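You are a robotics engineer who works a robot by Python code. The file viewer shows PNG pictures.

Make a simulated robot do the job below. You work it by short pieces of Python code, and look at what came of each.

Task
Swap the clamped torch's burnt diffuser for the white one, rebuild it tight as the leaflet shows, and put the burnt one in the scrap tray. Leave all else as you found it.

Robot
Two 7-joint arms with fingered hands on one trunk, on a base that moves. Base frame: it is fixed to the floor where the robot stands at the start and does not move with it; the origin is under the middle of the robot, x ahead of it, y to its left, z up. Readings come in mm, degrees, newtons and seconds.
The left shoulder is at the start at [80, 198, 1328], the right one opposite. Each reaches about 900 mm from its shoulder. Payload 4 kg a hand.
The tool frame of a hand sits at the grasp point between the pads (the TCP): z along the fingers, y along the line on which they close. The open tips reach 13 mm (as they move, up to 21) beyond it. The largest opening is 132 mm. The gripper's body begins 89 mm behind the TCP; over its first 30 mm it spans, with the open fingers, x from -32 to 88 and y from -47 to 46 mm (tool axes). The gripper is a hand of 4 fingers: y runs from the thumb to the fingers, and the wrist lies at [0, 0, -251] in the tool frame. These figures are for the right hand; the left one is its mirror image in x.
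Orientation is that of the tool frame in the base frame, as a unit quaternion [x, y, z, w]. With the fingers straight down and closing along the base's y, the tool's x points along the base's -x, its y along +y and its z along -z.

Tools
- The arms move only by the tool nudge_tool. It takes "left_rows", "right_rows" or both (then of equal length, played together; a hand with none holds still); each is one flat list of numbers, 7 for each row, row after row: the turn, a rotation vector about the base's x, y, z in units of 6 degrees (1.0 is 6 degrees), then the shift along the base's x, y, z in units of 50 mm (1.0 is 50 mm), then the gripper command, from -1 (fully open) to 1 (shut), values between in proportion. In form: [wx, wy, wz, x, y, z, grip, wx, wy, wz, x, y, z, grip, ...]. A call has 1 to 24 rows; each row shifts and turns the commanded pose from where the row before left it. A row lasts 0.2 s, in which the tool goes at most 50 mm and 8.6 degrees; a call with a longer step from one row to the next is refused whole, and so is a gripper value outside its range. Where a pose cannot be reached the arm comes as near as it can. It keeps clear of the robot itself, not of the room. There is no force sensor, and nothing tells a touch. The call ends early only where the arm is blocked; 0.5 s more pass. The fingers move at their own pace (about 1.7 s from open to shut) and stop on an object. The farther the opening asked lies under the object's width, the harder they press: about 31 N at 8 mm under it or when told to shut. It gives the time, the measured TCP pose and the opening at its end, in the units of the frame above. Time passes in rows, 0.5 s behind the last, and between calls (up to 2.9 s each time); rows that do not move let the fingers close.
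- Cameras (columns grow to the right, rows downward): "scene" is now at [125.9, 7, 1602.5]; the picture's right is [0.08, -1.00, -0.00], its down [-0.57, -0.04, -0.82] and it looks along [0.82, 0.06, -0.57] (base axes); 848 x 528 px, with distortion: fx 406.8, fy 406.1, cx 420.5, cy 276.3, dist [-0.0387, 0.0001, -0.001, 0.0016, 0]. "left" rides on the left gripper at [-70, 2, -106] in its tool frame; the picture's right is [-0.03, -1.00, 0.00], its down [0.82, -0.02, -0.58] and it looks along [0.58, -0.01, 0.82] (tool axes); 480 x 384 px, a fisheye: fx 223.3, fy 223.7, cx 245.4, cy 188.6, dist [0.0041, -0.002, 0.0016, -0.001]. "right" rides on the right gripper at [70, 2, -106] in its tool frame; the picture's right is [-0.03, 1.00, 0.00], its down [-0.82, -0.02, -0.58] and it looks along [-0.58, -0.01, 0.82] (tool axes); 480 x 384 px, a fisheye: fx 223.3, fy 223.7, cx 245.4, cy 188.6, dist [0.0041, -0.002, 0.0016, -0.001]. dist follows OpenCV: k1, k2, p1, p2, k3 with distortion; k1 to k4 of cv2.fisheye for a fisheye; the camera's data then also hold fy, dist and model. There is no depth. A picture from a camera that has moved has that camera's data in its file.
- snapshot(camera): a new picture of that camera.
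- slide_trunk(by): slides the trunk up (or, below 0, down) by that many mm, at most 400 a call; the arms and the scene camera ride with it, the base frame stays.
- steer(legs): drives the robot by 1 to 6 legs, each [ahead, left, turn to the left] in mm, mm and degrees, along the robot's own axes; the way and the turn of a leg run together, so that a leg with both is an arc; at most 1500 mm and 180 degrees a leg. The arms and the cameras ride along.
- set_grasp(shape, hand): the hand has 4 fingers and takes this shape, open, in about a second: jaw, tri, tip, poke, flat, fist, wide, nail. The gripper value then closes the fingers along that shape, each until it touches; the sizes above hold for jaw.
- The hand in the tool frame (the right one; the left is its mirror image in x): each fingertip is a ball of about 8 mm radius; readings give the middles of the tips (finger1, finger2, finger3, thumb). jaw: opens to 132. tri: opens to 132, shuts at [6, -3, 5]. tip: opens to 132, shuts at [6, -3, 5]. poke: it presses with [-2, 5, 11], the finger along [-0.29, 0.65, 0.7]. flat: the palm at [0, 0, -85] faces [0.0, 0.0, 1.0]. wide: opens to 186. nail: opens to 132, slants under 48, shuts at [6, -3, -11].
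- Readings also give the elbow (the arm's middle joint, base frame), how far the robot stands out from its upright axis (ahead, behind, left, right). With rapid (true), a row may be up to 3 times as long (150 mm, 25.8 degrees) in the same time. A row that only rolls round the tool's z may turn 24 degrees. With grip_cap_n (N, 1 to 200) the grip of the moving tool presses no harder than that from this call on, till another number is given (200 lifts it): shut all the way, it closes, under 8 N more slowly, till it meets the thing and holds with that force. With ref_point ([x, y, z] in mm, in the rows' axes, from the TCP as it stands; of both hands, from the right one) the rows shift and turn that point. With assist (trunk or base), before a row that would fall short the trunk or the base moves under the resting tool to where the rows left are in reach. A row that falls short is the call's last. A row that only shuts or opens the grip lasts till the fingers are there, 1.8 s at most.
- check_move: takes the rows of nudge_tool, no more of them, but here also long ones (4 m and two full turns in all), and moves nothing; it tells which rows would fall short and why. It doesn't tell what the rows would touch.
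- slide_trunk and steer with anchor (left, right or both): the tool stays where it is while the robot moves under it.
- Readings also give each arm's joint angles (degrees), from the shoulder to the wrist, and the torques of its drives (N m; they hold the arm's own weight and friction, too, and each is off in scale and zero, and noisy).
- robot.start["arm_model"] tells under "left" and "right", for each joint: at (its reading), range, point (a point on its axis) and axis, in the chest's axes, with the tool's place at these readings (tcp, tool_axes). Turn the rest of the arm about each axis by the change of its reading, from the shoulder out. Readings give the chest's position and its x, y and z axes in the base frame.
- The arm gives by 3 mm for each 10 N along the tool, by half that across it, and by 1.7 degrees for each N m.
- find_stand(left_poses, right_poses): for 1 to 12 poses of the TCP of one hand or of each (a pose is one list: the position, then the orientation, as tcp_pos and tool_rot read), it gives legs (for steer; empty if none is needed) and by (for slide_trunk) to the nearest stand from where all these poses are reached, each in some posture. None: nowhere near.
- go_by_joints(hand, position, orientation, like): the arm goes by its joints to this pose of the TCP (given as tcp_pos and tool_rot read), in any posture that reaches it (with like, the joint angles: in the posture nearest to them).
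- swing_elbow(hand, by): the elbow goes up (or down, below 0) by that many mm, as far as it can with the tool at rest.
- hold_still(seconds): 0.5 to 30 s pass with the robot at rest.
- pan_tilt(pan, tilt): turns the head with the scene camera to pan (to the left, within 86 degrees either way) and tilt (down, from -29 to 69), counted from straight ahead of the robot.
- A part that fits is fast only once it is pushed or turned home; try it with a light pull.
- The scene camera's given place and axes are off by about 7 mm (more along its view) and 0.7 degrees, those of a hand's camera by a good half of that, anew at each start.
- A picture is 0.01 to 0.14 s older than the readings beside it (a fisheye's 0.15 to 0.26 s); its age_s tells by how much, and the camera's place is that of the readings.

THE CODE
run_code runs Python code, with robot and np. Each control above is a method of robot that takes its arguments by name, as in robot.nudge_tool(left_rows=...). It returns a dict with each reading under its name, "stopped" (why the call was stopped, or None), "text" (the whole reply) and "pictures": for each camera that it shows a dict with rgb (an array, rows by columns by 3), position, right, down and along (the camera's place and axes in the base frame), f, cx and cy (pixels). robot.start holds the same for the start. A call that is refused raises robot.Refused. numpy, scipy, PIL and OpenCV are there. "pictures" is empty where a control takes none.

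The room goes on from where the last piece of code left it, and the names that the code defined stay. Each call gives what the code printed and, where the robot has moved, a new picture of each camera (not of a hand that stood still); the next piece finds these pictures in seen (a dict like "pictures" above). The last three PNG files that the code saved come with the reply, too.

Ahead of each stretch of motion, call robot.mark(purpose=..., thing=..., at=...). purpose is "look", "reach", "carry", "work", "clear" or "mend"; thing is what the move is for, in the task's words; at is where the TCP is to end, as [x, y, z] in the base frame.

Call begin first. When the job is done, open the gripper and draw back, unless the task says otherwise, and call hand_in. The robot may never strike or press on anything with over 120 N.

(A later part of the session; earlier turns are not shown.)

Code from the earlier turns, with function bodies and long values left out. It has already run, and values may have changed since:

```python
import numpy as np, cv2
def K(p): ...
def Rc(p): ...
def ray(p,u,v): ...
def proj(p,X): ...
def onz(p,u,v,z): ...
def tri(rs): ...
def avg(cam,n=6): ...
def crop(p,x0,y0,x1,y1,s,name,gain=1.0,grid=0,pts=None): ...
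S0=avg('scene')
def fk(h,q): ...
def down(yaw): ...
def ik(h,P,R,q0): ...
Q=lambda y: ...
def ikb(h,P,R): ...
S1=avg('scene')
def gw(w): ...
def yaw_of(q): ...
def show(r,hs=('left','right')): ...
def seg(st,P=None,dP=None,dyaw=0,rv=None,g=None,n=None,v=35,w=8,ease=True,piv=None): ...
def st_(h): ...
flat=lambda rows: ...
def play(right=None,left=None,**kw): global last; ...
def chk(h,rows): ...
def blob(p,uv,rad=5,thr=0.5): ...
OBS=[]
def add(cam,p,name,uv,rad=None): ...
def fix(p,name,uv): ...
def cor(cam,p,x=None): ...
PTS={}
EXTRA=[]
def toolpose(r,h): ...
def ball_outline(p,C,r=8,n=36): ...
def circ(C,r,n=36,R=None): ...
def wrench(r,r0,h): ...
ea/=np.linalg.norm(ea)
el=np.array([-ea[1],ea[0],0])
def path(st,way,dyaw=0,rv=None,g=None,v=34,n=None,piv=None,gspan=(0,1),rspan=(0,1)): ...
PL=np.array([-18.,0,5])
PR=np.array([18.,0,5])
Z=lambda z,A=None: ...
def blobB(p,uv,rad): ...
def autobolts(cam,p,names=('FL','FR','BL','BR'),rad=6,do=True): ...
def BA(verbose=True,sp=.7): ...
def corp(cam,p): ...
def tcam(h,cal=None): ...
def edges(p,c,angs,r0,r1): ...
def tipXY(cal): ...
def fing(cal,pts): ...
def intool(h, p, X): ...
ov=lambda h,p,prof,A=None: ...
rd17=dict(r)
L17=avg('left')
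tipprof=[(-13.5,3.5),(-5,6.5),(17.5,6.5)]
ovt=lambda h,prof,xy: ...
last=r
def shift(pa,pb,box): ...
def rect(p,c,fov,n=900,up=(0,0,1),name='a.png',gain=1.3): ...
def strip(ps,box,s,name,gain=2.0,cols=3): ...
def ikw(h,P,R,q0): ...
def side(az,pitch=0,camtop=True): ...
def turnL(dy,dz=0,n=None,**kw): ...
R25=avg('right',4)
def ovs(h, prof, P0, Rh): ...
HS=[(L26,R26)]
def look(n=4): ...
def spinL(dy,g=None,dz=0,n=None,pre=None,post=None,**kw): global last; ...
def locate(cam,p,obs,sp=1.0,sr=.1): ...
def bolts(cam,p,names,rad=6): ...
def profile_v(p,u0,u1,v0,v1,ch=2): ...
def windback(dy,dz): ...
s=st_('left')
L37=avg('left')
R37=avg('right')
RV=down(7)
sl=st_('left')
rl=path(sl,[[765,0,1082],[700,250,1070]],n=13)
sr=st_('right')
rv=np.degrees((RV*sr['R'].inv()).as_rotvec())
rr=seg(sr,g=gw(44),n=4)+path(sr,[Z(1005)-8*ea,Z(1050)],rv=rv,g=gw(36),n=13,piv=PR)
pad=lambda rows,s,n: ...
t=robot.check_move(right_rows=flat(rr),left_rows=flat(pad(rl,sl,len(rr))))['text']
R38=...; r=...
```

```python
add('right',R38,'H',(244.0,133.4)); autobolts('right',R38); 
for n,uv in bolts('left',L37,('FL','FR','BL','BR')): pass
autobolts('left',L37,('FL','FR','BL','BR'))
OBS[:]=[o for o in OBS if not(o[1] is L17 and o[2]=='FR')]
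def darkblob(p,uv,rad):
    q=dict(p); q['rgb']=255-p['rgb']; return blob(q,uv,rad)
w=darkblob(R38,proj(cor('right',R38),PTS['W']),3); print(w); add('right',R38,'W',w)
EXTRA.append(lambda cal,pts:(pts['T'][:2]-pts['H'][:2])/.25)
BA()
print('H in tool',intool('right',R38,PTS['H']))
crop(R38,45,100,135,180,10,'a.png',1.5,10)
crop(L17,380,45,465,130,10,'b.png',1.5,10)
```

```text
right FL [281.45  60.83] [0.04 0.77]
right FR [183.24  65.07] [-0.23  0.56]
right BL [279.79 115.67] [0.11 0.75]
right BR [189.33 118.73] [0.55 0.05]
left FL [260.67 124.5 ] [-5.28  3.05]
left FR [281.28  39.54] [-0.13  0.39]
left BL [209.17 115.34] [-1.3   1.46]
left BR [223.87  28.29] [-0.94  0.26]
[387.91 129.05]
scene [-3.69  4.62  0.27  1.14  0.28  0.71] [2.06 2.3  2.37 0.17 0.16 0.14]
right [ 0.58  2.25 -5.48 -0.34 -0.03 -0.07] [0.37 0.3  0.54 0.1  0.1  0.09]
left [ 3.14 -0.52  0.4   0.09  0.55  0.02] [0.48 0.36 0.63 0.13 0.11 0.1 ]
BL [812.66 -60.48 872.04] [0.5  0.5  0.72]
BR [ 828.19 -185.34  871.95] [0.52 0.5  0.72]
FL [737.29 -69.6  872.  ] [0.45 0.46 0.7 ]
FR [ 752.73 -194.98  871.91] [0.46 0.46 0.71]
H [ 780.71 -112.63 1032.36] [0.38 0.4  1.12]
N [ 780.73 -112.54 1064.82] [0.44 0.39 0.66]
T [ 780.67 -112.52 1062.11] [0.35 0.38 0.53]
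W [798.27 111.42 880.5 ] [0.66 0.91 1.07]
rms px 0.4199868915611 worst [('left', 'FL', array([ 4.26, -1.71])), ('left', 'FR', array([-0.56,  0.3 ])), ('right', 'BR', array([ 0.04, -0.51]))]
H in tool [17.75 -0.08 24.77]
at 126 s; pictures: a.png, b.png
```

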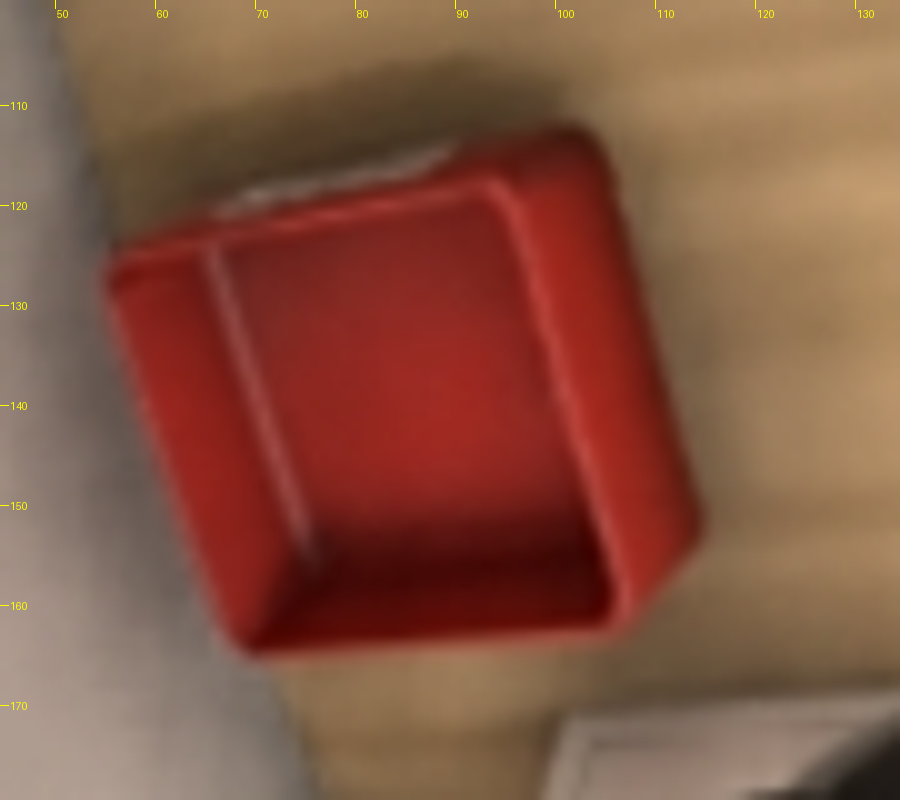

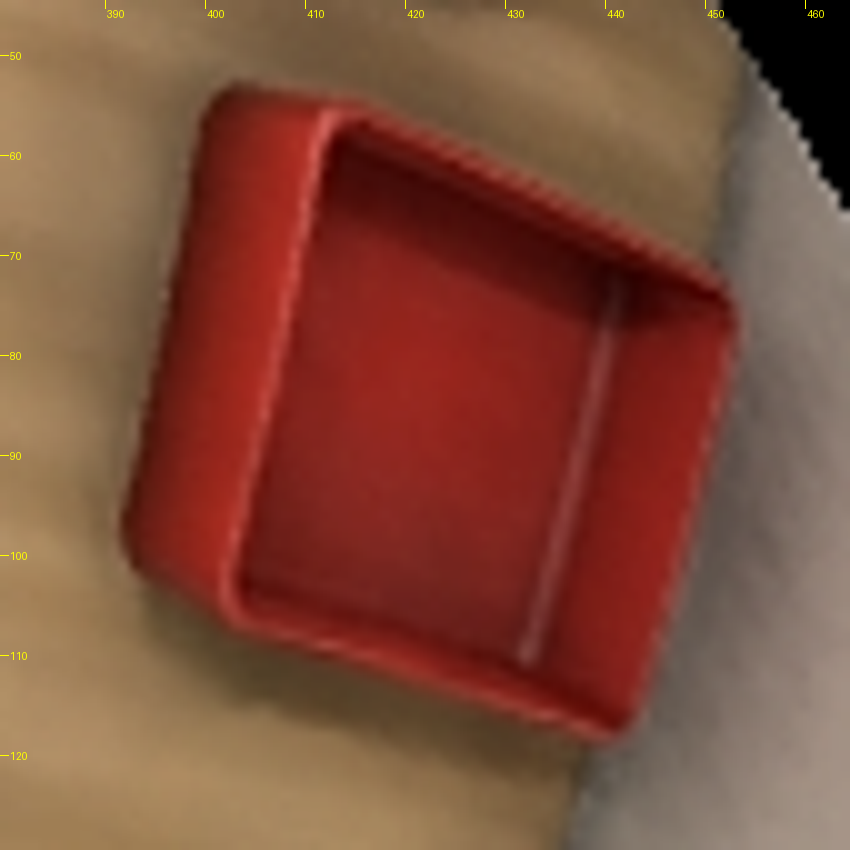

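```python
OBS[:]=[o for o in OBS if not(o[1] is L37 and o[2] in('FL','FR'))]
BA(); AX=PTS['T'].copy(); print('H in tool',intool('right',R38,PTS['H']))
TR={}
for n,a,b in [('FL',(95,117.5),(402,106)),('BL',(107,162),(412,55.5)),('BR',(68.5,165),(453.5,74)),('FR',(55,126),(442,118.5))]:
    TR[n],e=tri([ray(corp('right',R38),*a),ray(corp('left',L17),*b)]); print(n,TR[n],e,(TR[n]-AX)@ea,(TR[n]-AX)@el)
for uv in [(357,320),(539,306),(341,188),(545,175)]:
    pass
print('leaflet foot',onz(corp('right',R38),100,171,859), (onz(corp('right',R38),100,171,859)-AX)@ea,(onz(corp('right',R38),100,171,859)-AX)@el)
X,e=tri([ray(corp('scene',S0),584,229.5),ray(corp('scene',S1),557,135.3)]); print('leaflet top right',X,(X-AX)@ea,(X-AX)@el,e)
print('table right edge',[(onz(corp('right',R38),*uv,859)-AX)@el for uv in((53,108),(75,176))])
sr=st_('right'); rr=seg(sr,dP=[0,0,-29],g=gw(32),n=4)
robot.mark(purpose="reach",thing="burnt diffuser",at=[float(x) for x in sr['P']])
r=play(right=(sr,rr)); rd39=dict(r)
R39=avg('right')
difprof=[(-3,9),(19,9),(-4,5)]
crop(R39,200,100,290,180,11,'a.png',1.8,10,ovt('right',difprof,(18,0)))
```

```text
scene [-3.61  4.6   0.39  1.13  0.27  0.69] [2.06 2.3  2.37 0.17 0.15 0.14]
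right [ 0.6   2.29 -5.4  -0.32 -0.04 -0.09] [0.38 0.3  0.55 0.11 0.1  0.09]
left [ 3.17 -0.61  0.16  0.04  0.52  0.05] [0.48 0.36 0.65 0.13 0.11 0.1 ]
BL [812.62 -60.47 871.94] [0.5  0.49 0.72]
BR [ 828.11 -185.37  871.87] [0.53 0.49 0.73]
FL [737.17 -69.73 871.91] [0.46 0.45 0.7 ]
FR [ 752.73 -194.95  871.83] [0.47 0.47 0.71]
H [ 780.65 -112.57 1032.74] [0.38 0.4  1.12]
N [ 780.72 -112.52 1064.7 ] [0.44 0.39 0.66]
T [ 780.65 -112.5  1061.99] [0.35 0.38 0.54]
W [798.21 111.48 880.23] [0.66 0.91 1.08]
rms px 0.1555211239415606 worst [('right', 'BR', array([ 0.03, -0.51])), ('right', 'FL', array([-0.51, -0.41])), ('right', 'BR', array([-0.49,  0.38]))]
H in tool [17.85 -0.06 24.4 ]
FL [ 819.92 -331.49  889.63] [0.1941974864077393, 0.19419748640754503] 11.807309736038977 -222.1653344155291
BL [ 893.82 -321.47  892.47] [0.8784933876851885, 0.8784933876851726] 86.37891285609595 -221.39264237222645
BR [ 906.65 -418.87  889.21] [0.3977561671829106, 0.39775616718292905] 87.03318095234476 -319.6242336121871
FR [ 829.82 -424.81  890.98] [0.2586619555559962, 0.2586619555558895] 10.06452077375093 -315.99148367581665
leaflet foot [ 934.95 -369.43  859.  ] 121.24596579650265 -274.0786645558376
leaflet top right [1078.76 -342.3  1122.94] 267.3082166413034 -264.99409376569133 [1.2140491254817818, 1.214049125481537]
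table right edge [np.float64(-342.76042039680954), np.float64(-347.89532862978007)]
right t 127.7 pos [798.4, -111.3, 1026.2] cmd [ 798.5 -110.1 1026. ] yaw 7.2 z [  0.11   0.12 -57.3 ] w 31.6
   tips [[18.6, 24.2, 5.1], [-17.9, 24.3, 5.1], [-17.5, -23.5, 4.8], [17.5, -23.8, 4.5]] 
   q [-18.1, -2.0, 52.1, 65.2, 114.7, 154.2, 42.4] tau [-1.05, 11.35, 16.03, 6.58, 0.1, 0.06, 0.01]
at 128 s; pictures: scene, right, a.png
```

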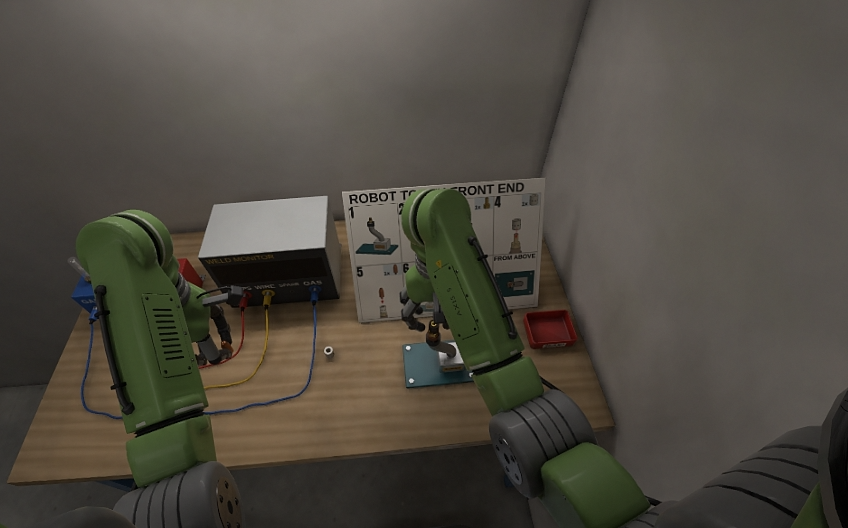

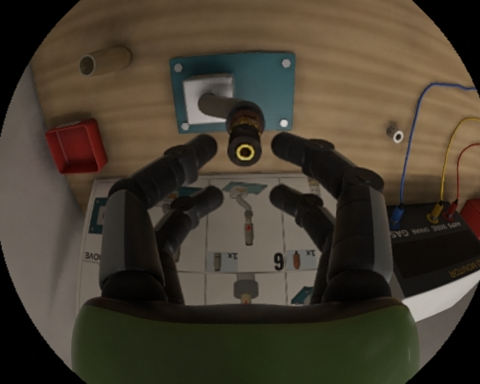

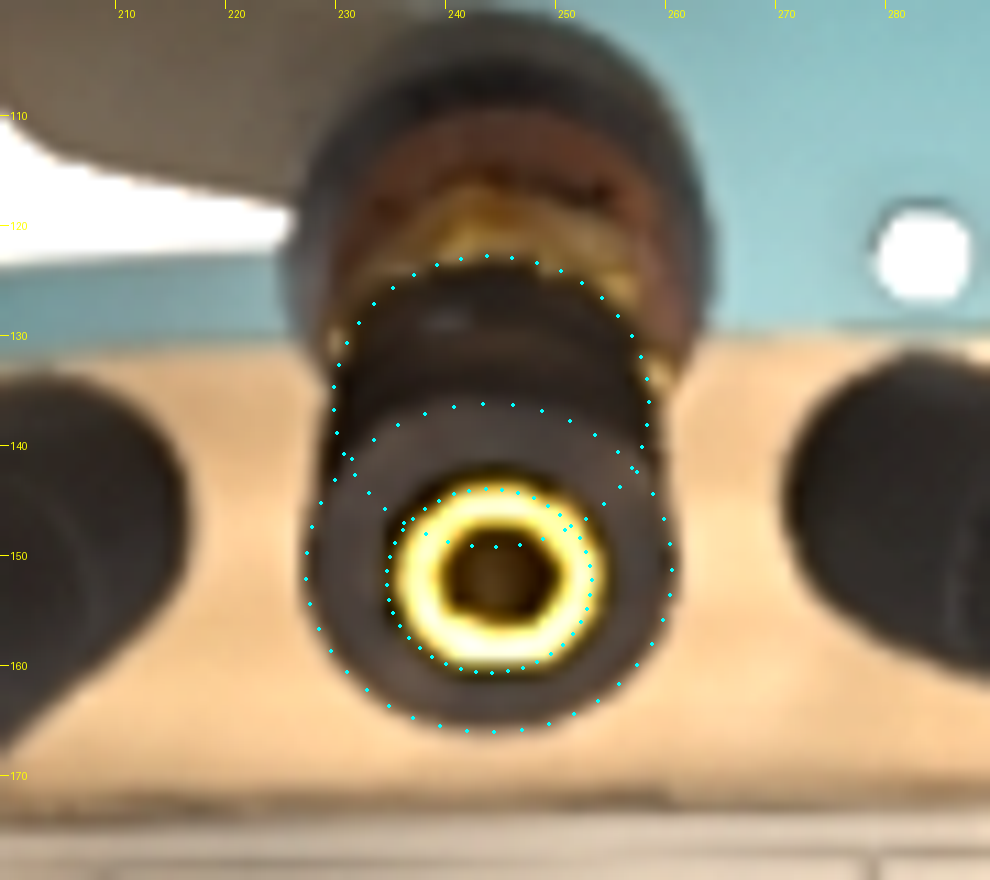

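```python
DIFSEAT=st_('right')
sr=st_('right'); rr=seg(sr,dP=sr['R'].apply([0,0.3,0]),g=gw(24),n=1)+seg(sr,g=1,n=1)+seg(sr,n=5)
r=play(right=(sr,rr),grip_cap_n=10); rd40=dict(r); R40=avg('right',3)
robot.mark(purpose="work",thing="burnt diffuser",at=[798,-110,1036])
sr=st_('right'); rr=seg(sr,dP=[0,0,10],n=3)
r=play(right=(sr,rr)); print(wrench(r,rd39,'right')); R41=avg('right',3)
crop(R40,200,100,290,180,9,'a.png',1.8,10,ovt('right',difprof,(18,0)))
crop(R41,200,100,290,180,9,'b.png',1.8,10,ovt('right',difprof,(18,0)))
```

```text
right t 130.0 pos [798.1, -111.3, 1026.2] cmd [ 798.5 -109.8 1026. ] yaw 7.2 z [  0.11   0.12 -57.3 ] w 11.2
   tips [[18.9, 14.2, 5.5], [-18.0, 5.4, 3.8], [-17.7, -5.8, 3.4], [17.6, -14.9, 4.9]] 
   q [-18.1, -2.0, 52.1, 65.2, 114.7, 154.3, 42.4] tau [-0.85, 11.28, 16.3, 6.32, 0.01, 0.11, -0.02]
right t 131.0 pos [799.4, -110.8, 1036.6] cmd [ 798.5 -109.8 1036. ] yaw 7.2 z [  0.11   0.12 -57.3 ] w 11.2
   tips [[18.9, 14.2, 5.5], [-18.0, 5.4, 3.8], [-17.7, -5.8, 3.4], [17.6, -14.9, 4.9]] 
   q [-18.1, -2.6, 55.1, 63.6, 112.8, 156.4, 40.5] tau [-1.33, 11.61, 16.45, 6.18, -0.09, 0.15, -0.05]
(array([-1.43, -0.65,  1.5 ]), array([-0.37,  0.28,  0.05]))
at 131 s; pictures: scene, right, a.png, b.png
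```

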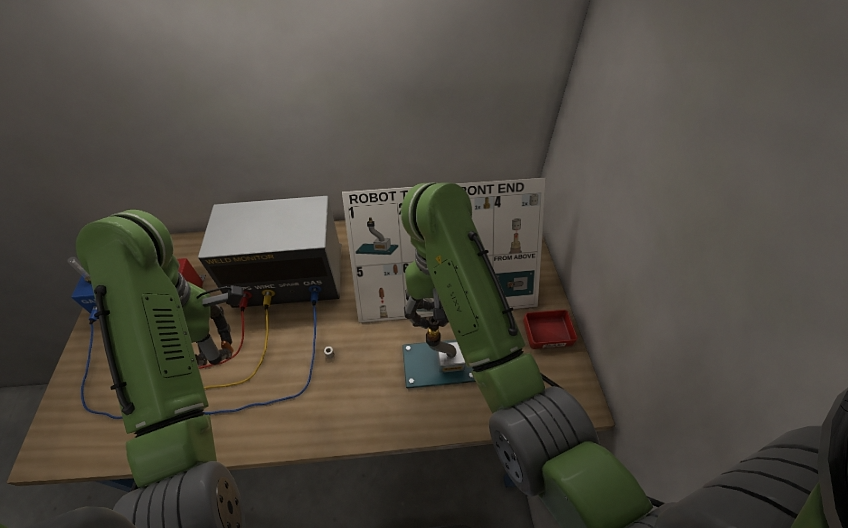

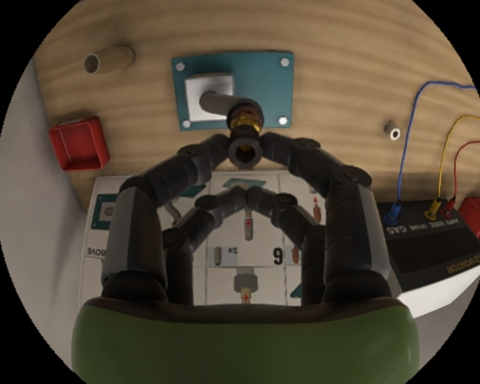

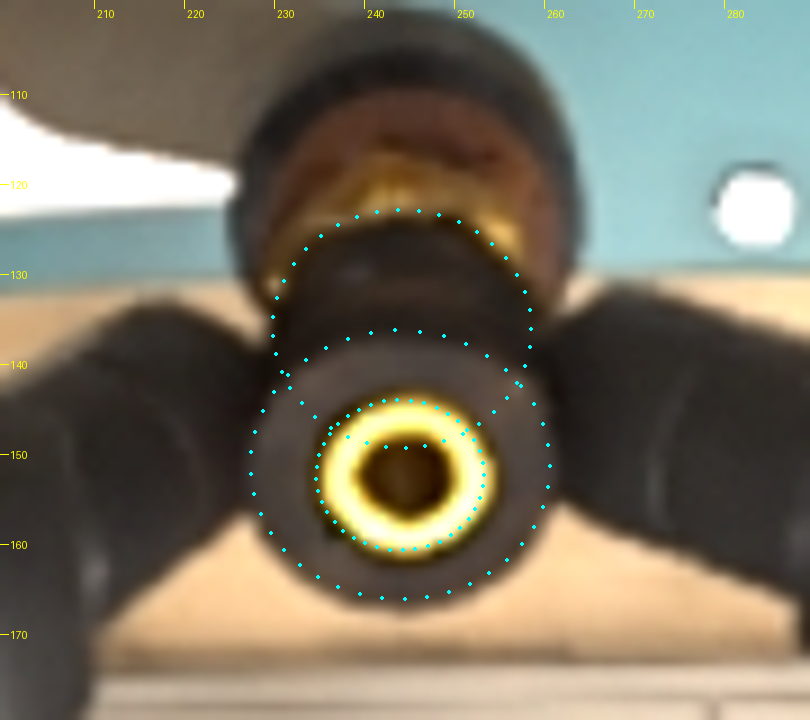

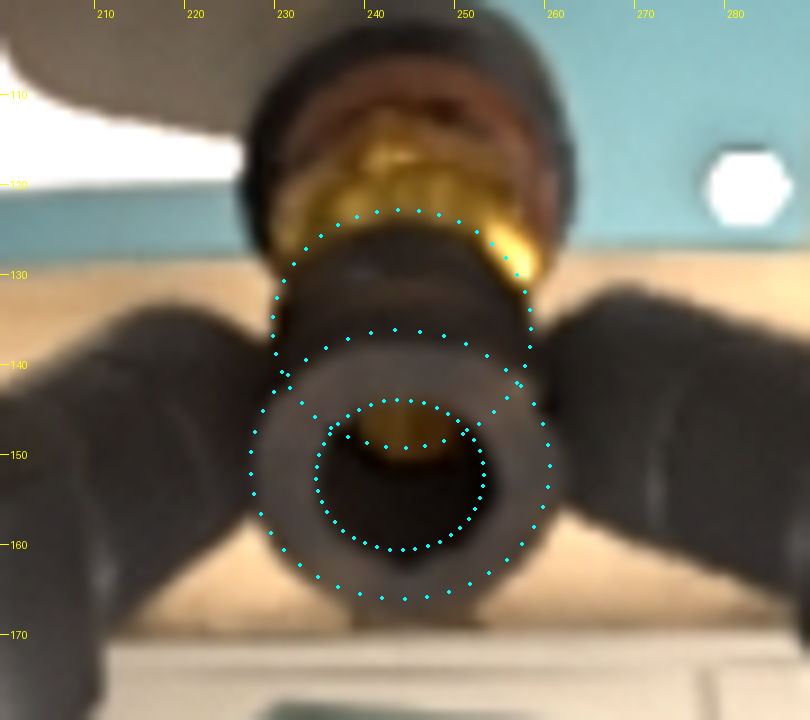

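```python
TRAY=Z(886)+32*ea-269*el
sr=st_('right'); rr=seg(sr,dP=[0,0,17],n=3)
s2=dict(sr); r2=path(s2,[Z(1060)-6*el,Z(1058)-60*el+8*ea,Z(1000)-220*el+28*ea,TRAY+[0,0,55],TRAY+[0,0,22]],piv=PR)
t=robot.check_move(right_rows=flat(rr+r2))['text']; print(t,len(r2))
if t.startswith('every'):
    robot.mark(purpose="carry",thing="burnt diffuser",at=[float(x) for x in TRAY-RV.apply(PR)])
    r=play(right=(sr,rr)); R42=avg('right'); DIFABOVE=st_('right')
    r=play(right=(s2,r2)); R43=avg('right',3); rd43=dict(r)
    crop(R42,200,100,290,180,9,'a.png',1.8,10,ovt('right',difprof,(18,0)))
    crop(R43,150,70,340,230,6,'b.png',1.6,10,proj(corp('right',R43),np.array(list(TR.values()))))
```

```text
every row is in reach
right fingertips at the last pose, as now bent (base frame): [[844.0, -362.0, 909.0], [881.0, -367.0, 910.0], [882.0, -378.0, 910.0], [847.0, -391.0, 909.0]] 14
right t 132.0 pos [798.9, -110.6, 1053.2] cmd [ 798.5 -109.8 1053. ] yaw 7.2 z [  0.11   0.12 -57.3 ] w 11.2
   tips [[18.9, 14.2, 5.5], [-18.0, 5.4, 3.8], [-17.7, -5.8, 3.4], [18.3, -13.8, 5.1]] 
   q [-18.2, -3.6, 60.2, 60.6, 109.8, 159.7, 37.7] tau [-1.15, 11.6, 16.8, 6.16, -0.09, 0.15, -0.06]
right t 135.7 pos [863.1, -374.4, 913.3] cmd [ 863.6 -373.3  913. ] yaw 7.2 z [  0.02  -0.34 -57.3 ] w 11.2
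   tips [[18.9, 14.2, 5.5], [-18.0, 5.4, 3.8], [-17.7, -5.8, 3.4], [18.3, -13.8, 5.1]] 
   q [16.3, 8.6, 31.4, 58.4, 137.8, 121.7, 31.5] tau [-1.2, 12.05, 16.01, 6.8, -0.1, 0.11, 0.01]
at 136 s; pictures: scene, right, a.png, b.png
```

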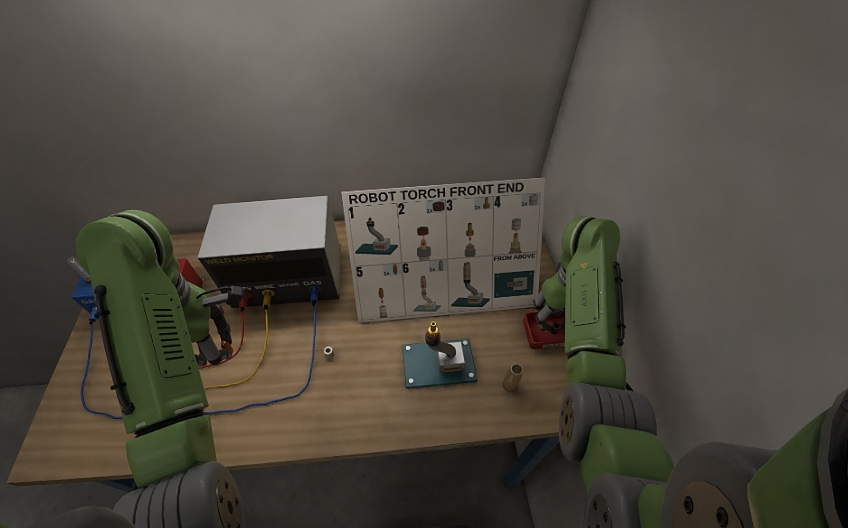

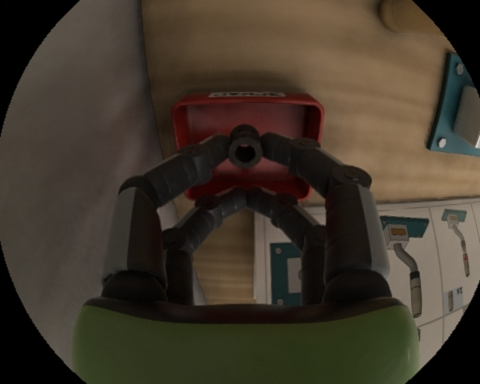

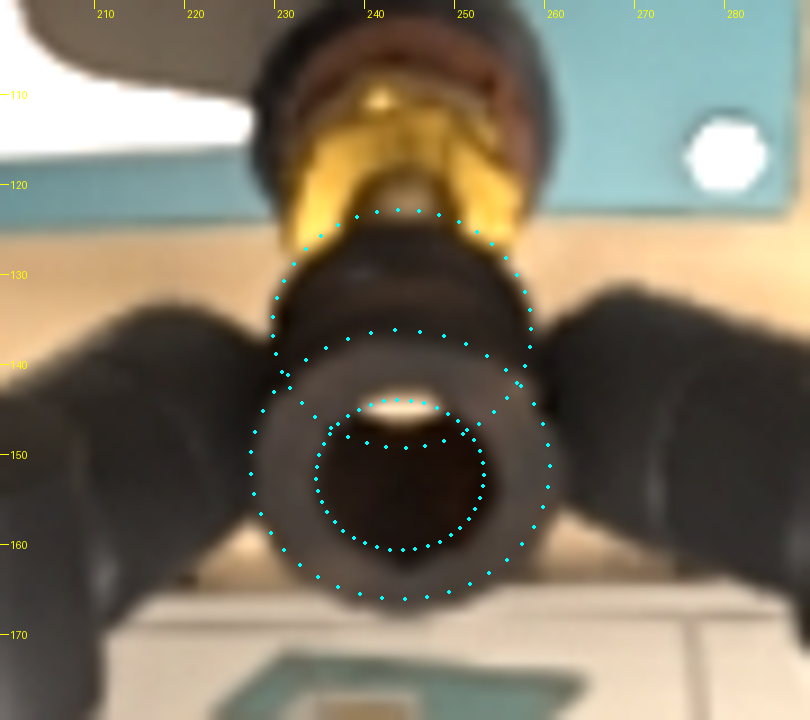

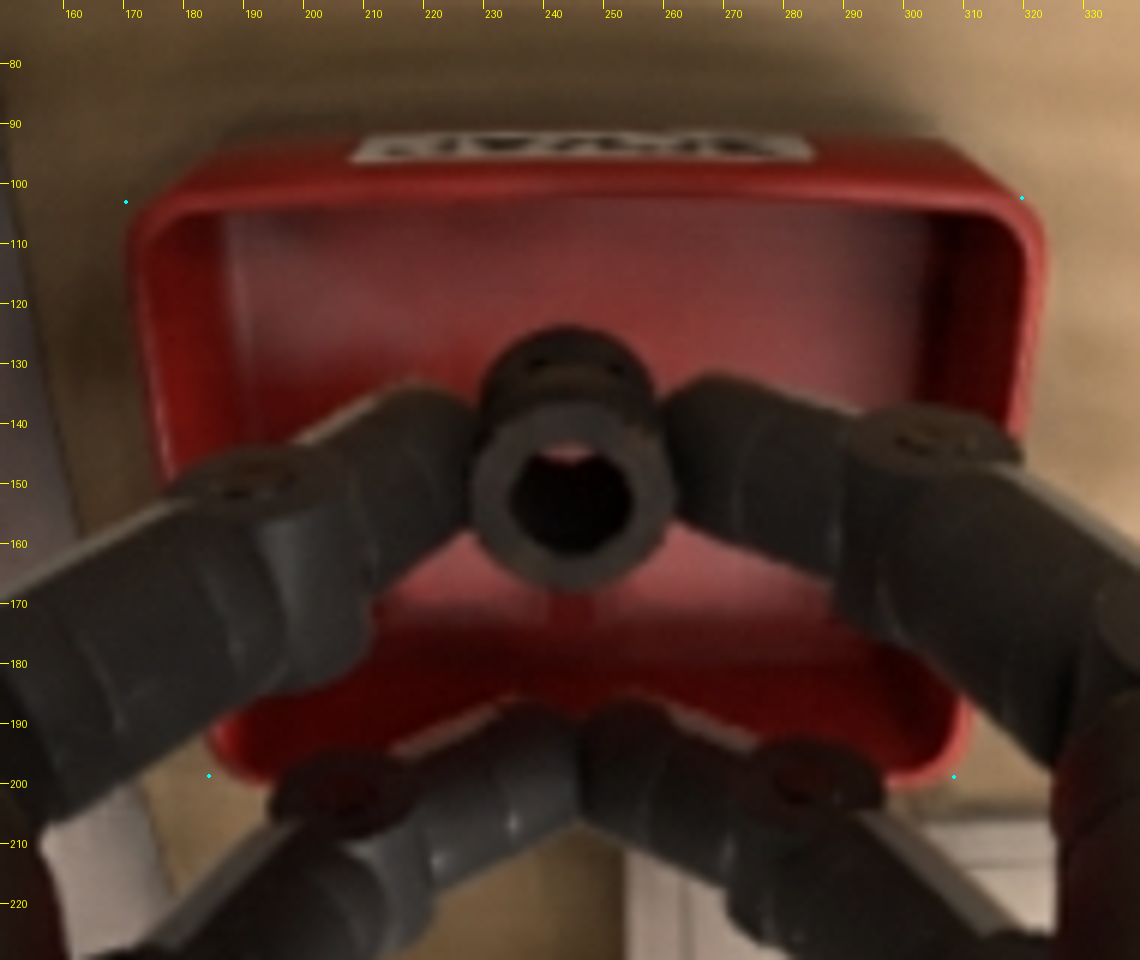

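```python
sr=st_('right'); rr=seg(sr,dP=[0,0,-26.5],n=4)
r=play(right=(sr,rr)); print(wrench(r,rd43,'right'))
robot.mark(purpose="clear",thing="burnt diffuser",at=[float(x) for x in sr['P']])
sr=st_('right'); rr=seg(sr,g=gw(23),n=1)+seg(sr,n=2)
r=play(right=(sr,rr)); R44=avg('right',3)
crop(R44,150,70,340,230,6,'b.png',1.8,10)
```

```text
right t 136.9 pos [865.2, -373.7, 888.4] cmd [ 863.6 -373.3  886.5] yaw 7.2 z [  0.02  -0.34 -57.3 ] w 11.2
   tips [[18.9, 14.2, 5.5], [-18.0, 5.4, 3.8], [-17.7, -5.8, 3.4], [18.3, -13.8, 5.1]] 
   q [16.3, 10.6, 27.0, 57.8, 140.4, 117.2, 34.1] tau [-0.98, 12.17, 15.78, 6.85, 0.03, 0.07, 0.0]
(array([ 0.45, -0.23, -0.48]), array([ 0.15, -0.06,  0.01]))
right t 138.8 pos [864.9, -373.5, 888.4] cmd [ 863.6 -373.3  886.5] yaw 7.2 z [  0.02  -0.34 -57.3 ] w 24.6
   tips [[17.8, 18.9, 5.7], [-17.6, 19.2, 4.7], [-18.2, -19.2, 5.4], [17.3, -18.5, 4.8]] 
   q [16.3, 10.5, 27.1, 57.9, 140.4, 117.2, 34.1] tau [-0.8, 12.34, 15.49, 6.59, -0.04, 0.09, -0.03]
at 139 s; pictures: scene, right, b.png
```

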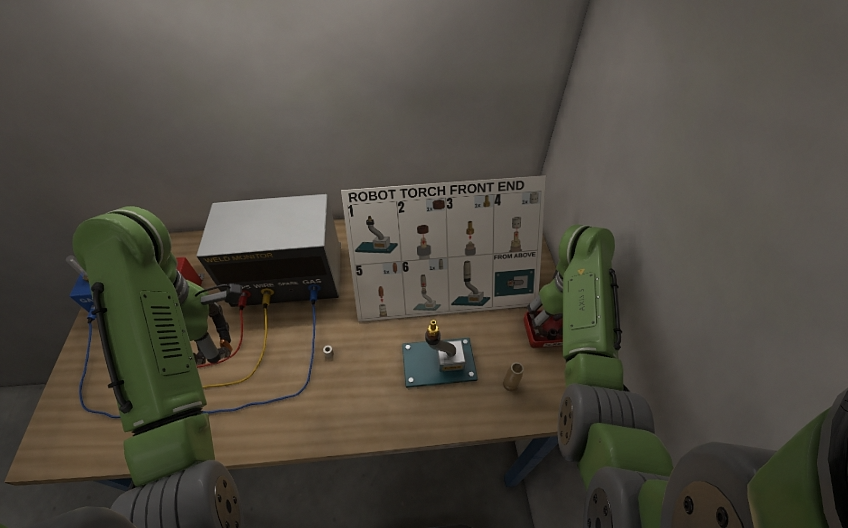

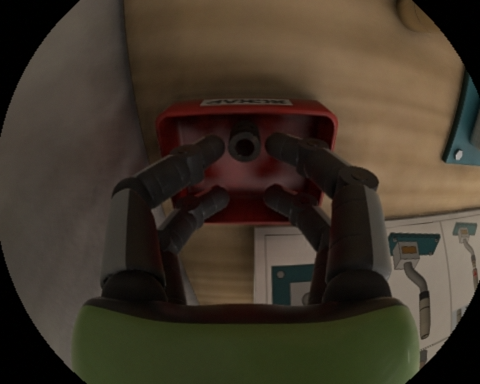

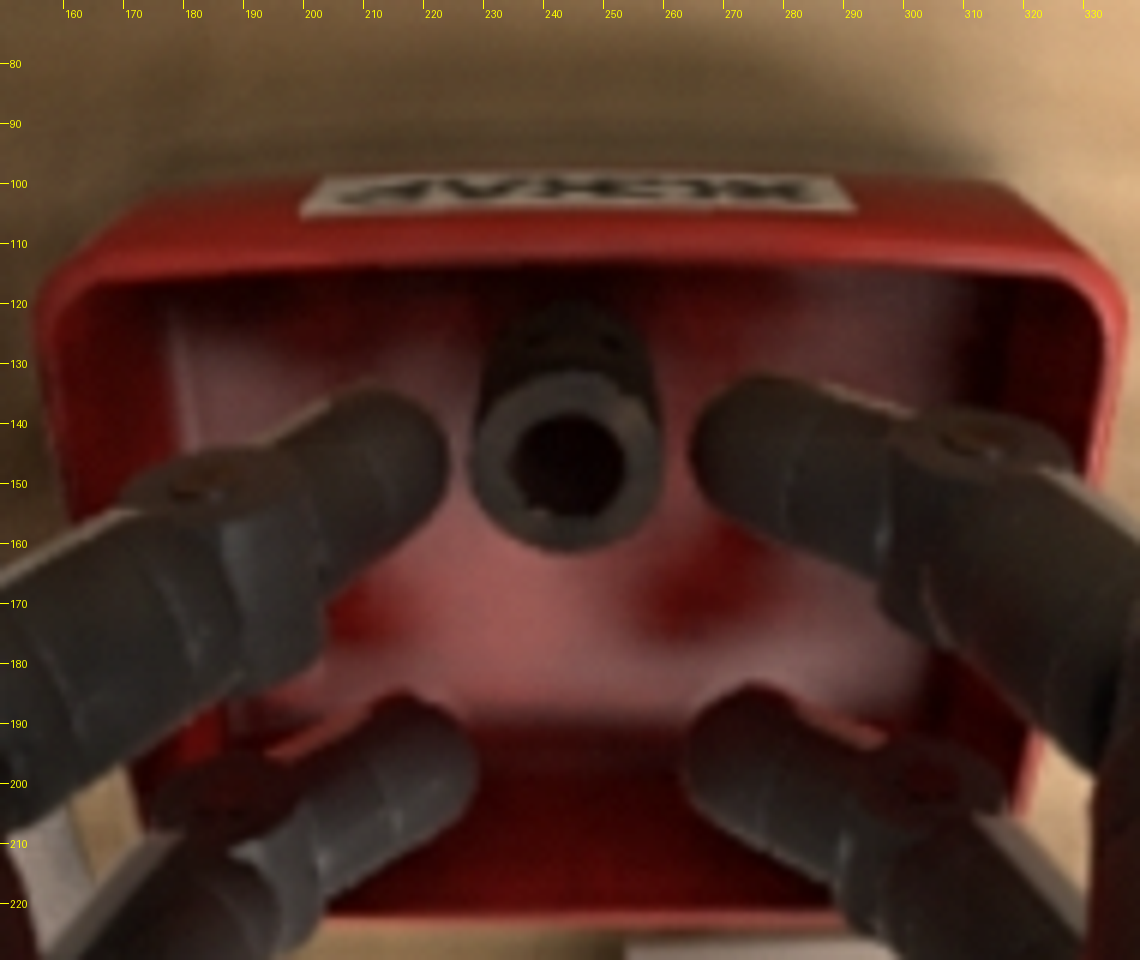

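```python
def blueline(p,box):
    x0,y0,x1,y1=box; a=p['rgb'].astype(float); b=a[...,2]-a[...,0]*.75; out=[]
    for v in range(y0,y1):
        w=b[v,x0:x1]; i=np.argmax(w); base=np.median(w)
        if w[i]-base>15 and 1<i<len(w)-2:
            k=np.clip(w[i-2:i+3]-base,0,None); out.append((x0+i-2+(k*np.arange(5)).sum()/k.sum(),v))
    return np.array(out)
S44=avg('scene',3)
c1=blueline(S44,(305,305,322,385)); c2=blueline(R39,(398,105,425,200))
W=PTS['W']; print('W',(W-AX)@ea,(W-AX)@el)
rs=[ray(corp('right',R39),*uv) for uv in c2]
for uv in c1[::6]:
    ra=ray(cor('scene',S44),*uv); best=min((tri([ra,rb]) for rb in rs),key=lambda t:t[1][0])
    X=best[0]; print(uv,round((X-AX)@ea),round((X-AX)@el),round(X[2]),round(best[1][0],1),' on table',((onz(cor('scene',S44),*uv,861)-AX)@np.array([ea,el]).T).round())
rect(R25,(415,70),50,name='a.png',gain=1.5)
```

```text
W 45.200055521039985 220.0788195333574
[312.96 305.  ] 145 251 902 1.3  on table [174. 261.]
[313.36 311.  ] 134 250 896 0.2  on table [157. 259.]
[313.78 317.  ] 122 250 891 0.1  on table [141. 257.]
[313.84 323.  ] 109 250 886 0.1  on table [124. 256.]
[313.71 329.  ] 96 250 883 0.3  on table [109. 256.]
[313.32 335.  ] 83 251 878 0.2  on table [ 93. 256.]
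[312.82 341.  ] 70 252 876 0.0  on table [ 78. 256.]
[312.48 347.  ] 57 253 873 0.2  on table [ 63. 256.]
[312.15 353.  ] 43 253 870 0.3  on table [ 48. 256.]
[311.19 359.  ] 30 255 868 0.2  on table [ 34. 257.]
[310.21 365.  ] 17 257 867 0.1  on table [ 20. 259.]
[309.25 371.  ] 5 259 864 0.1  on table [  6. 260.]
[308.09 377.  ] -4 263 858 1.8  on table [ -7. 261.]
at 139 s; pictures: a.png
```

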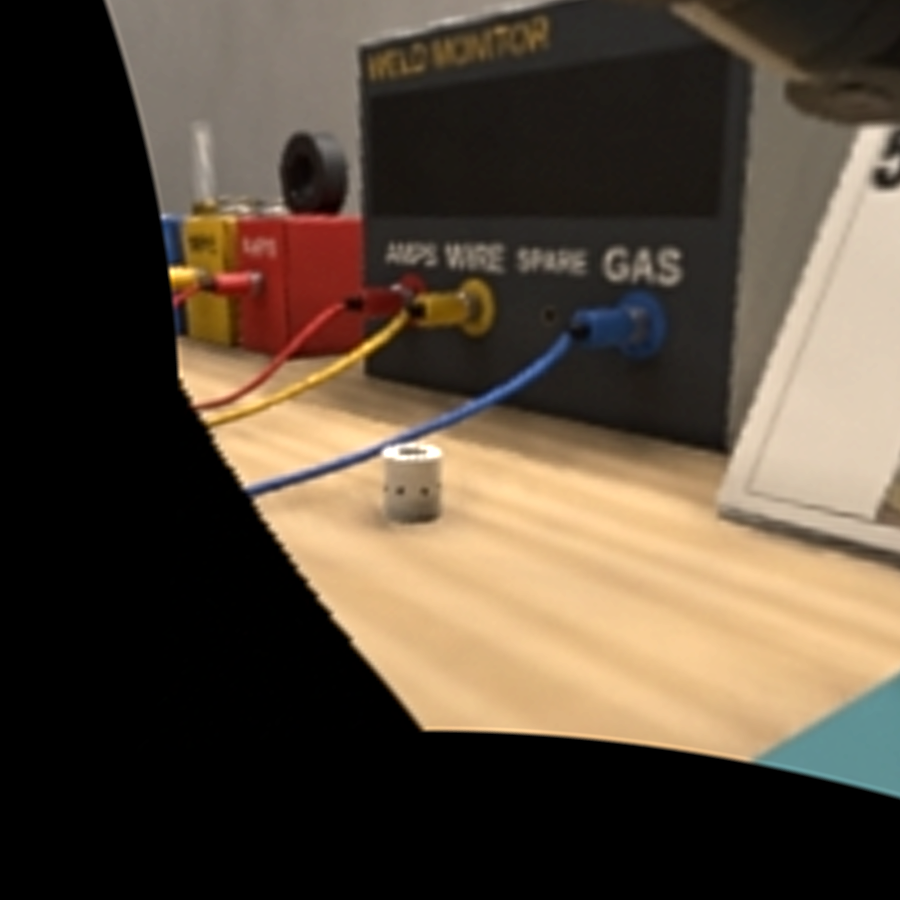

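```python
sr=st_('right')
rr=path(sr,[TRAY+[0,0,45],Z(1025)-170*el+25*ea,Z(1068)-30*el+20*ea,Z(1060)+60*el+22*ea,np.r_[W[:2],965]-30*el-5*ea,np.r_[W[:2],905]],dyaw=-50,g=gw(30),piv=PR,n=24,gspan=(.15,.4),rspan=(.3,.9))
print(max(np.linalg.norm(x[3:6]) for x in rr)*50)
t=robot.check_move(right_rows=flat(rr))['text']; print(t)
if t.startswith('every'):
    robot.mark(purpose="reach",thing="white diffuser",at=[float(x) for x in sr['P']])
    r=play(right=(sr,rr)); R45=avg('right'); rd45=dict(r)
    crop(R45,190,80,300,180,10,'a.png',1.3,10,ovt('right',[(29.5,9),(51,9)],(18,0)))
```

```text
36.535278750092374
every row is in reach
right fingertips at the last pose, as now bent (base frame): [[811.0, 124.0, 906.0], [837.0, 100.0, 906.0], [812.0, 72.0, 906.0], [785.0, 97.0, 906.0]]
right t 144.9 pos [811.7, 97.7, 909.7] cmd [811.4  99.2 910. ] yaw -42.9 z [ -0.19  -0.17 -57.3 ] w 31.2
   tips [[17.6, 22.9, 4.6], [-18.1, 23.3, 5.0], [-18.5, -22.4, 4.3], [17.8, -23.2, 4.4]] 
   q [-36.9, 48.6, -6.4, 45.4, 146.4, 106.3, 143.0] tau [-0.4, 16.86, 15.89, 6.65, 0.04, 0.11, -0.06]
at 145 s; pictures: scene, right, a.png
```

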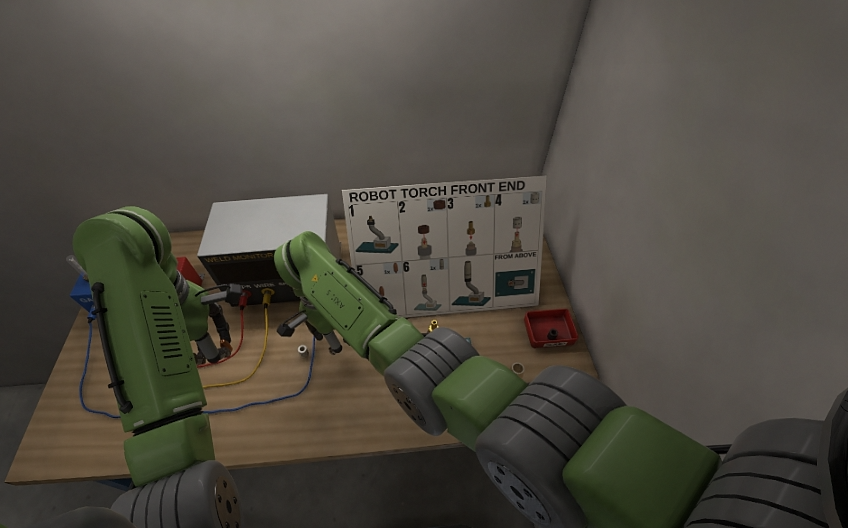

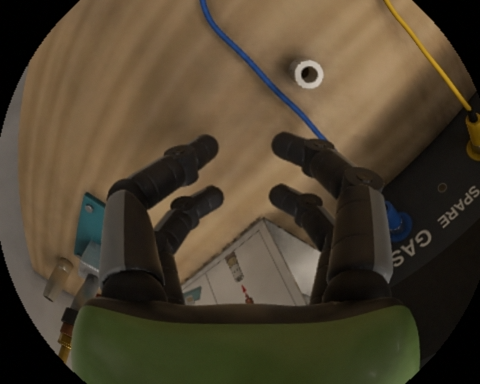

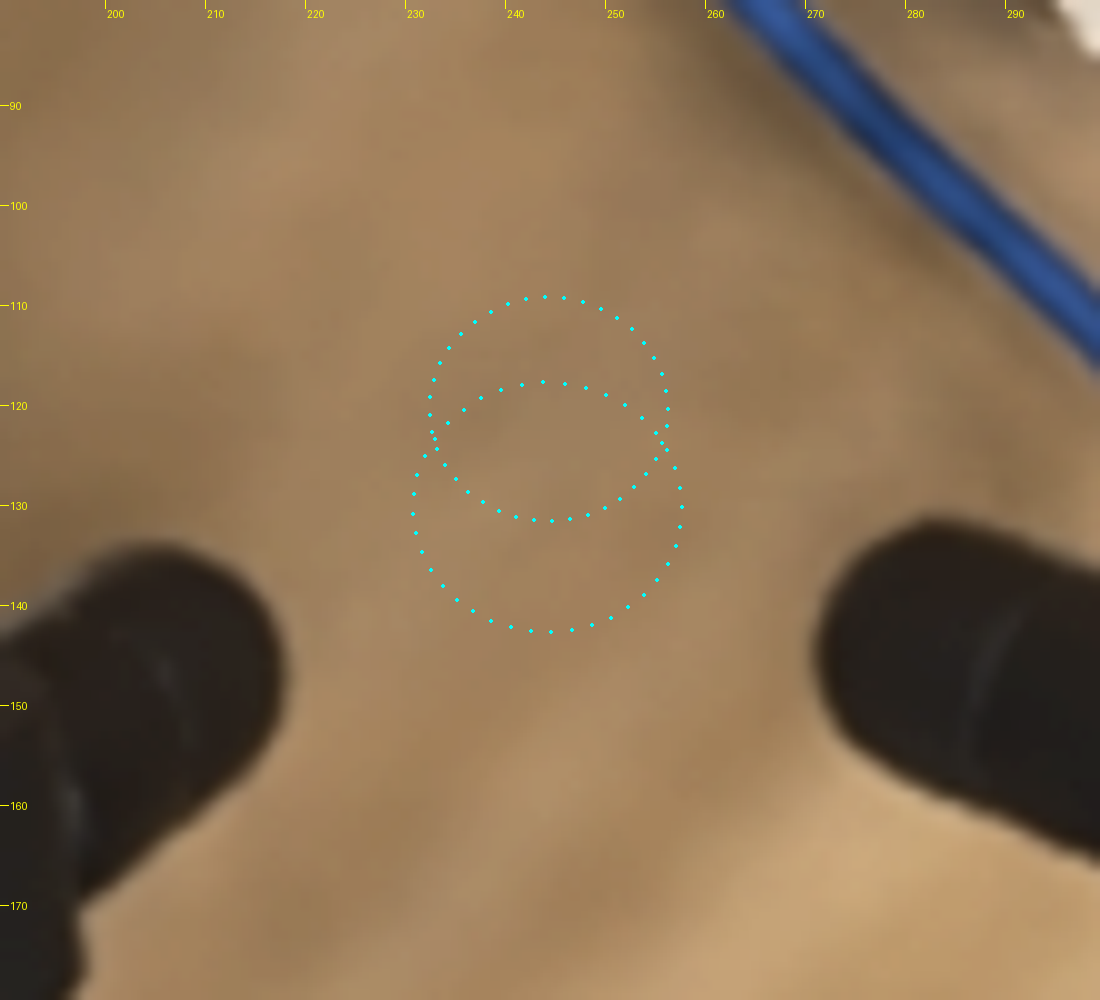

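```python
S45=avg('scene',4); L45=avg('left',4)
crop(R45,270,40,350,120,11,'a.png',1.2,10)
crop(S45,280,300,345,400,10,'b.png',1.2,10)
crop(S44,280,300,345,400,10,'c.png',1.2,10)
w1=darkblob(R45,(309,74),9); w2=darkblob(S45,(302.5,349),2); print(w1,w2)
print(tri([ray(cor('right',R45),*w1),ray(cor('scene',S45),*w2)]))
W2=onz(cor('right',R45),*w1,W[2]); print(W2,(W2-AX)@ea,(W2-AX)@el, W2-W)
```

```text
[308.07  73.62] [301.7  348.91]
(array([800.89, 168.29, 873.13]), [1.5570897636631649, 1.5570897636631542])
[800.12 166.2  880.23] 53.87414283537223 274.13696336588634 [ 1.9  54.72  0.  ]
at 145 s; pictures: a.png, b.png, c.png
```

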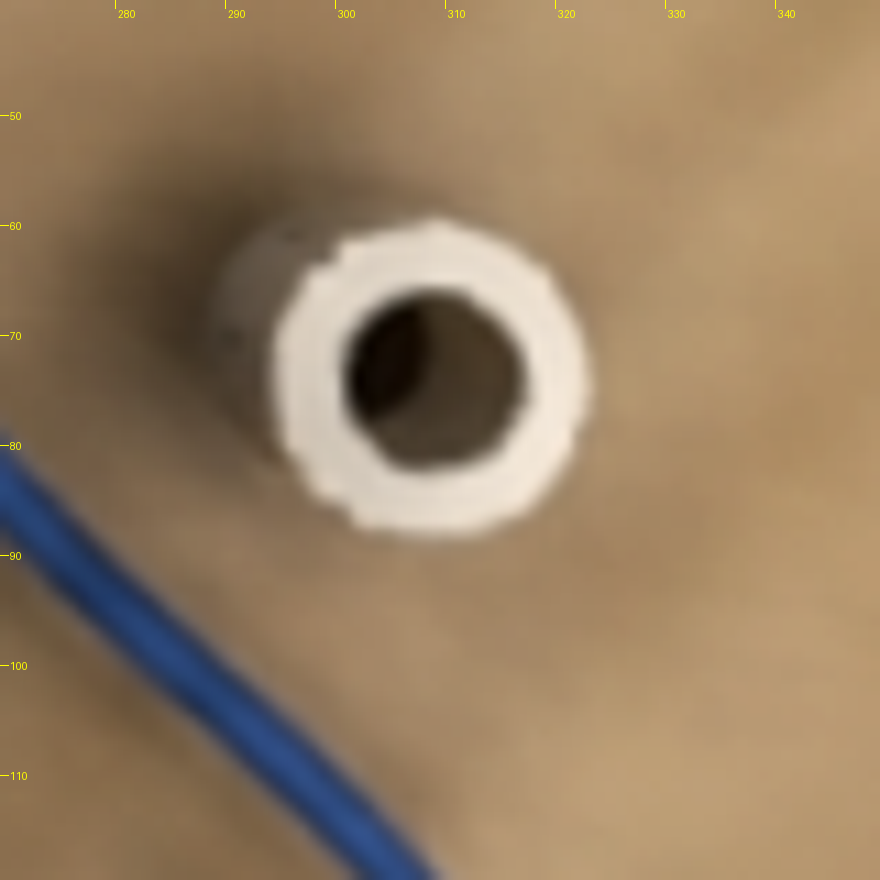

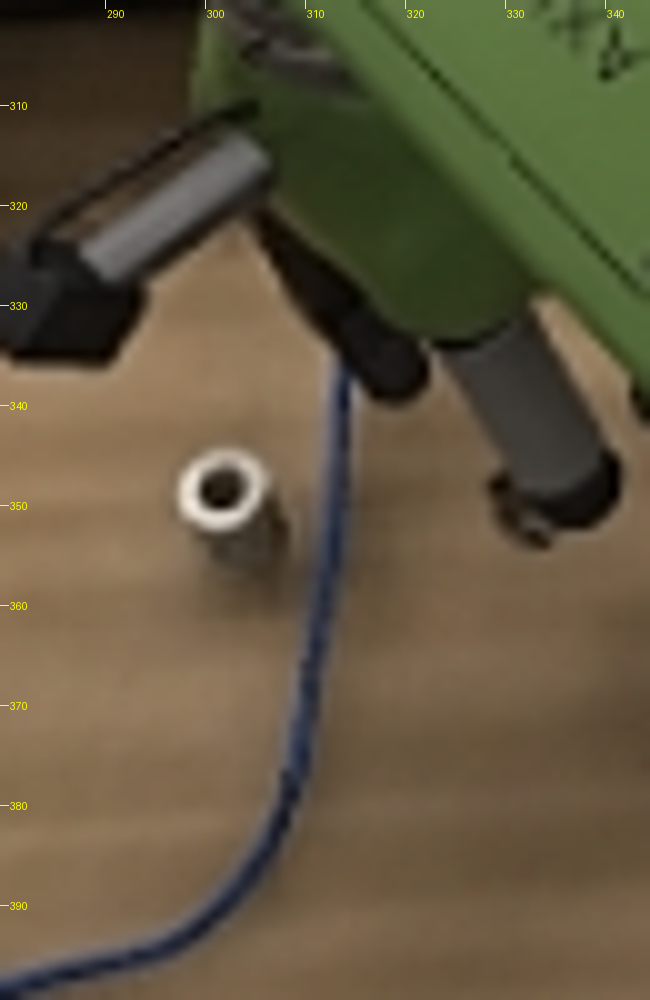

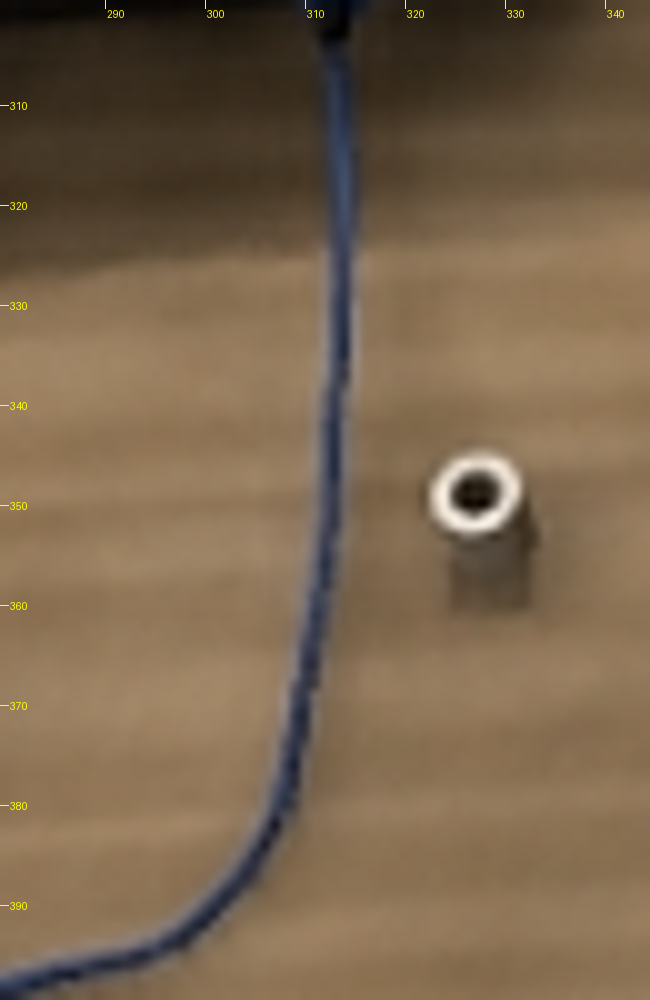

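```python
W2=onz(cor('right',R45),309.0,73.9,W[2]); print(W2)
def rows_rot(st,way,Rgoal,**kw):
    rv=np.degrees((Rgoal*st['R'].inv()).as_rotvec()); return path(st,way,rv=rv,**kw)
for az,pit in ((90,90),(90,80),(90,75),(90,70)):
    RW=side(az,pit,False); sr=st_('right')
    rr=rows_rot(sr,[(W+W2)/2+[0,0,36],W2+[0,0,24]],RW,piv=PR,n=17)
    s2=dict(sr); r2=seg(s2,dP=[0,0,-32],n=4)
    print(az,pit,robot.check_move(right_rows=flat(rr+r2))['text'])
    print(ikw('right',s2['P'],RW,[-40,40,0,45,150,100,20]))
```

```text
[800.64 166.56 880.23]
90 90 right hand would fall short: row 7, 8, 9, 10, 11, 13, 15, 18, 19, 20 (row 7: the arm is stretched; short by 3.0 mm and 3.0 degrees; the last pose is in reach with the trunk moved by -150.0 mm; with assist the robot looks for a place from which the rows are in reach)
right fingertips at the last pose, as now bent (base frame): [[778.0, 166.0, 873.0], [778.0, 202.0, 873.0], [824.0, 202.0, 873.0], [824.0, 166.0, 873.0]]
(array([-43.45,  63.59, -12.11,  18.85, 157.82,  78.04,  28.38]), np.float64(37.509819413318915))
90 80 right hand would fall short: row 18, 19, 20, 21 (row 18: joint 5 at its end (1 is at the shoulder); short by 5.0 mm and 0.0 degrees; the last pose is in reach with the trunk moved by -50.0 mm; with assist the robot looks for a place from which the rows are in reach)
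right fingertips at the last pose, as now bent (base frame): [[778.0, 165.0, 873.0], [777.0, 201.0, 880.0], [823.0, 201.0, 880.0], [824.0, 165.0, 873.0]]
(array([-41.2 ,  58.44, -12.1 ,  28.11, 164.  ,  77.63,  24.35]), np.float64(16.574887549863647))
90 75 right hand would fall short: row 17, 19, 20, 21 (row 17: joint 5 at its end (1 is at the shoulder); short by 2.0 mm and 4.0 degrees; another posture of the arm reaches the last pose; with assist the robot looks for a place from which the rows are in reach)
right fingertips at the last pose, as now bent (base frame): [[777.0, 166.0, 873.0], [777.0, 201.0, 883.0], [823.0, 201.0, 883.0], [823.0, 166.0, 874.0]]
(array([-40.44,  51.34, -12.11,  42.05, 164.  ,  82.8 ,  21.92]), np.float64(20.45205495991542))
90 70 right hand would fall short: row 15, 16, 17, 18, 19, 20, 21 (row 15: joint 5 at its end (1 is at the shoulder); short by 2.0 mm and 4.0 degrees; another posture of the arm reaches the last pose; with assist the robot looks for a place from which the rows are in reach)
right fingertips at the last pose, as now bent (base frame): [[778.0, 165.0, 873.0], [777.0, 199.0, 885.0], [823.0, 199.0, 885.0], [824.0, 165.0, 873.0]]
(array([-40.02,  45.84, -12.11,  52.71, 164.  ,  85.79,  20.94]), np.float64(32.607805745103164))
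at 145 s; pictures: scene
```

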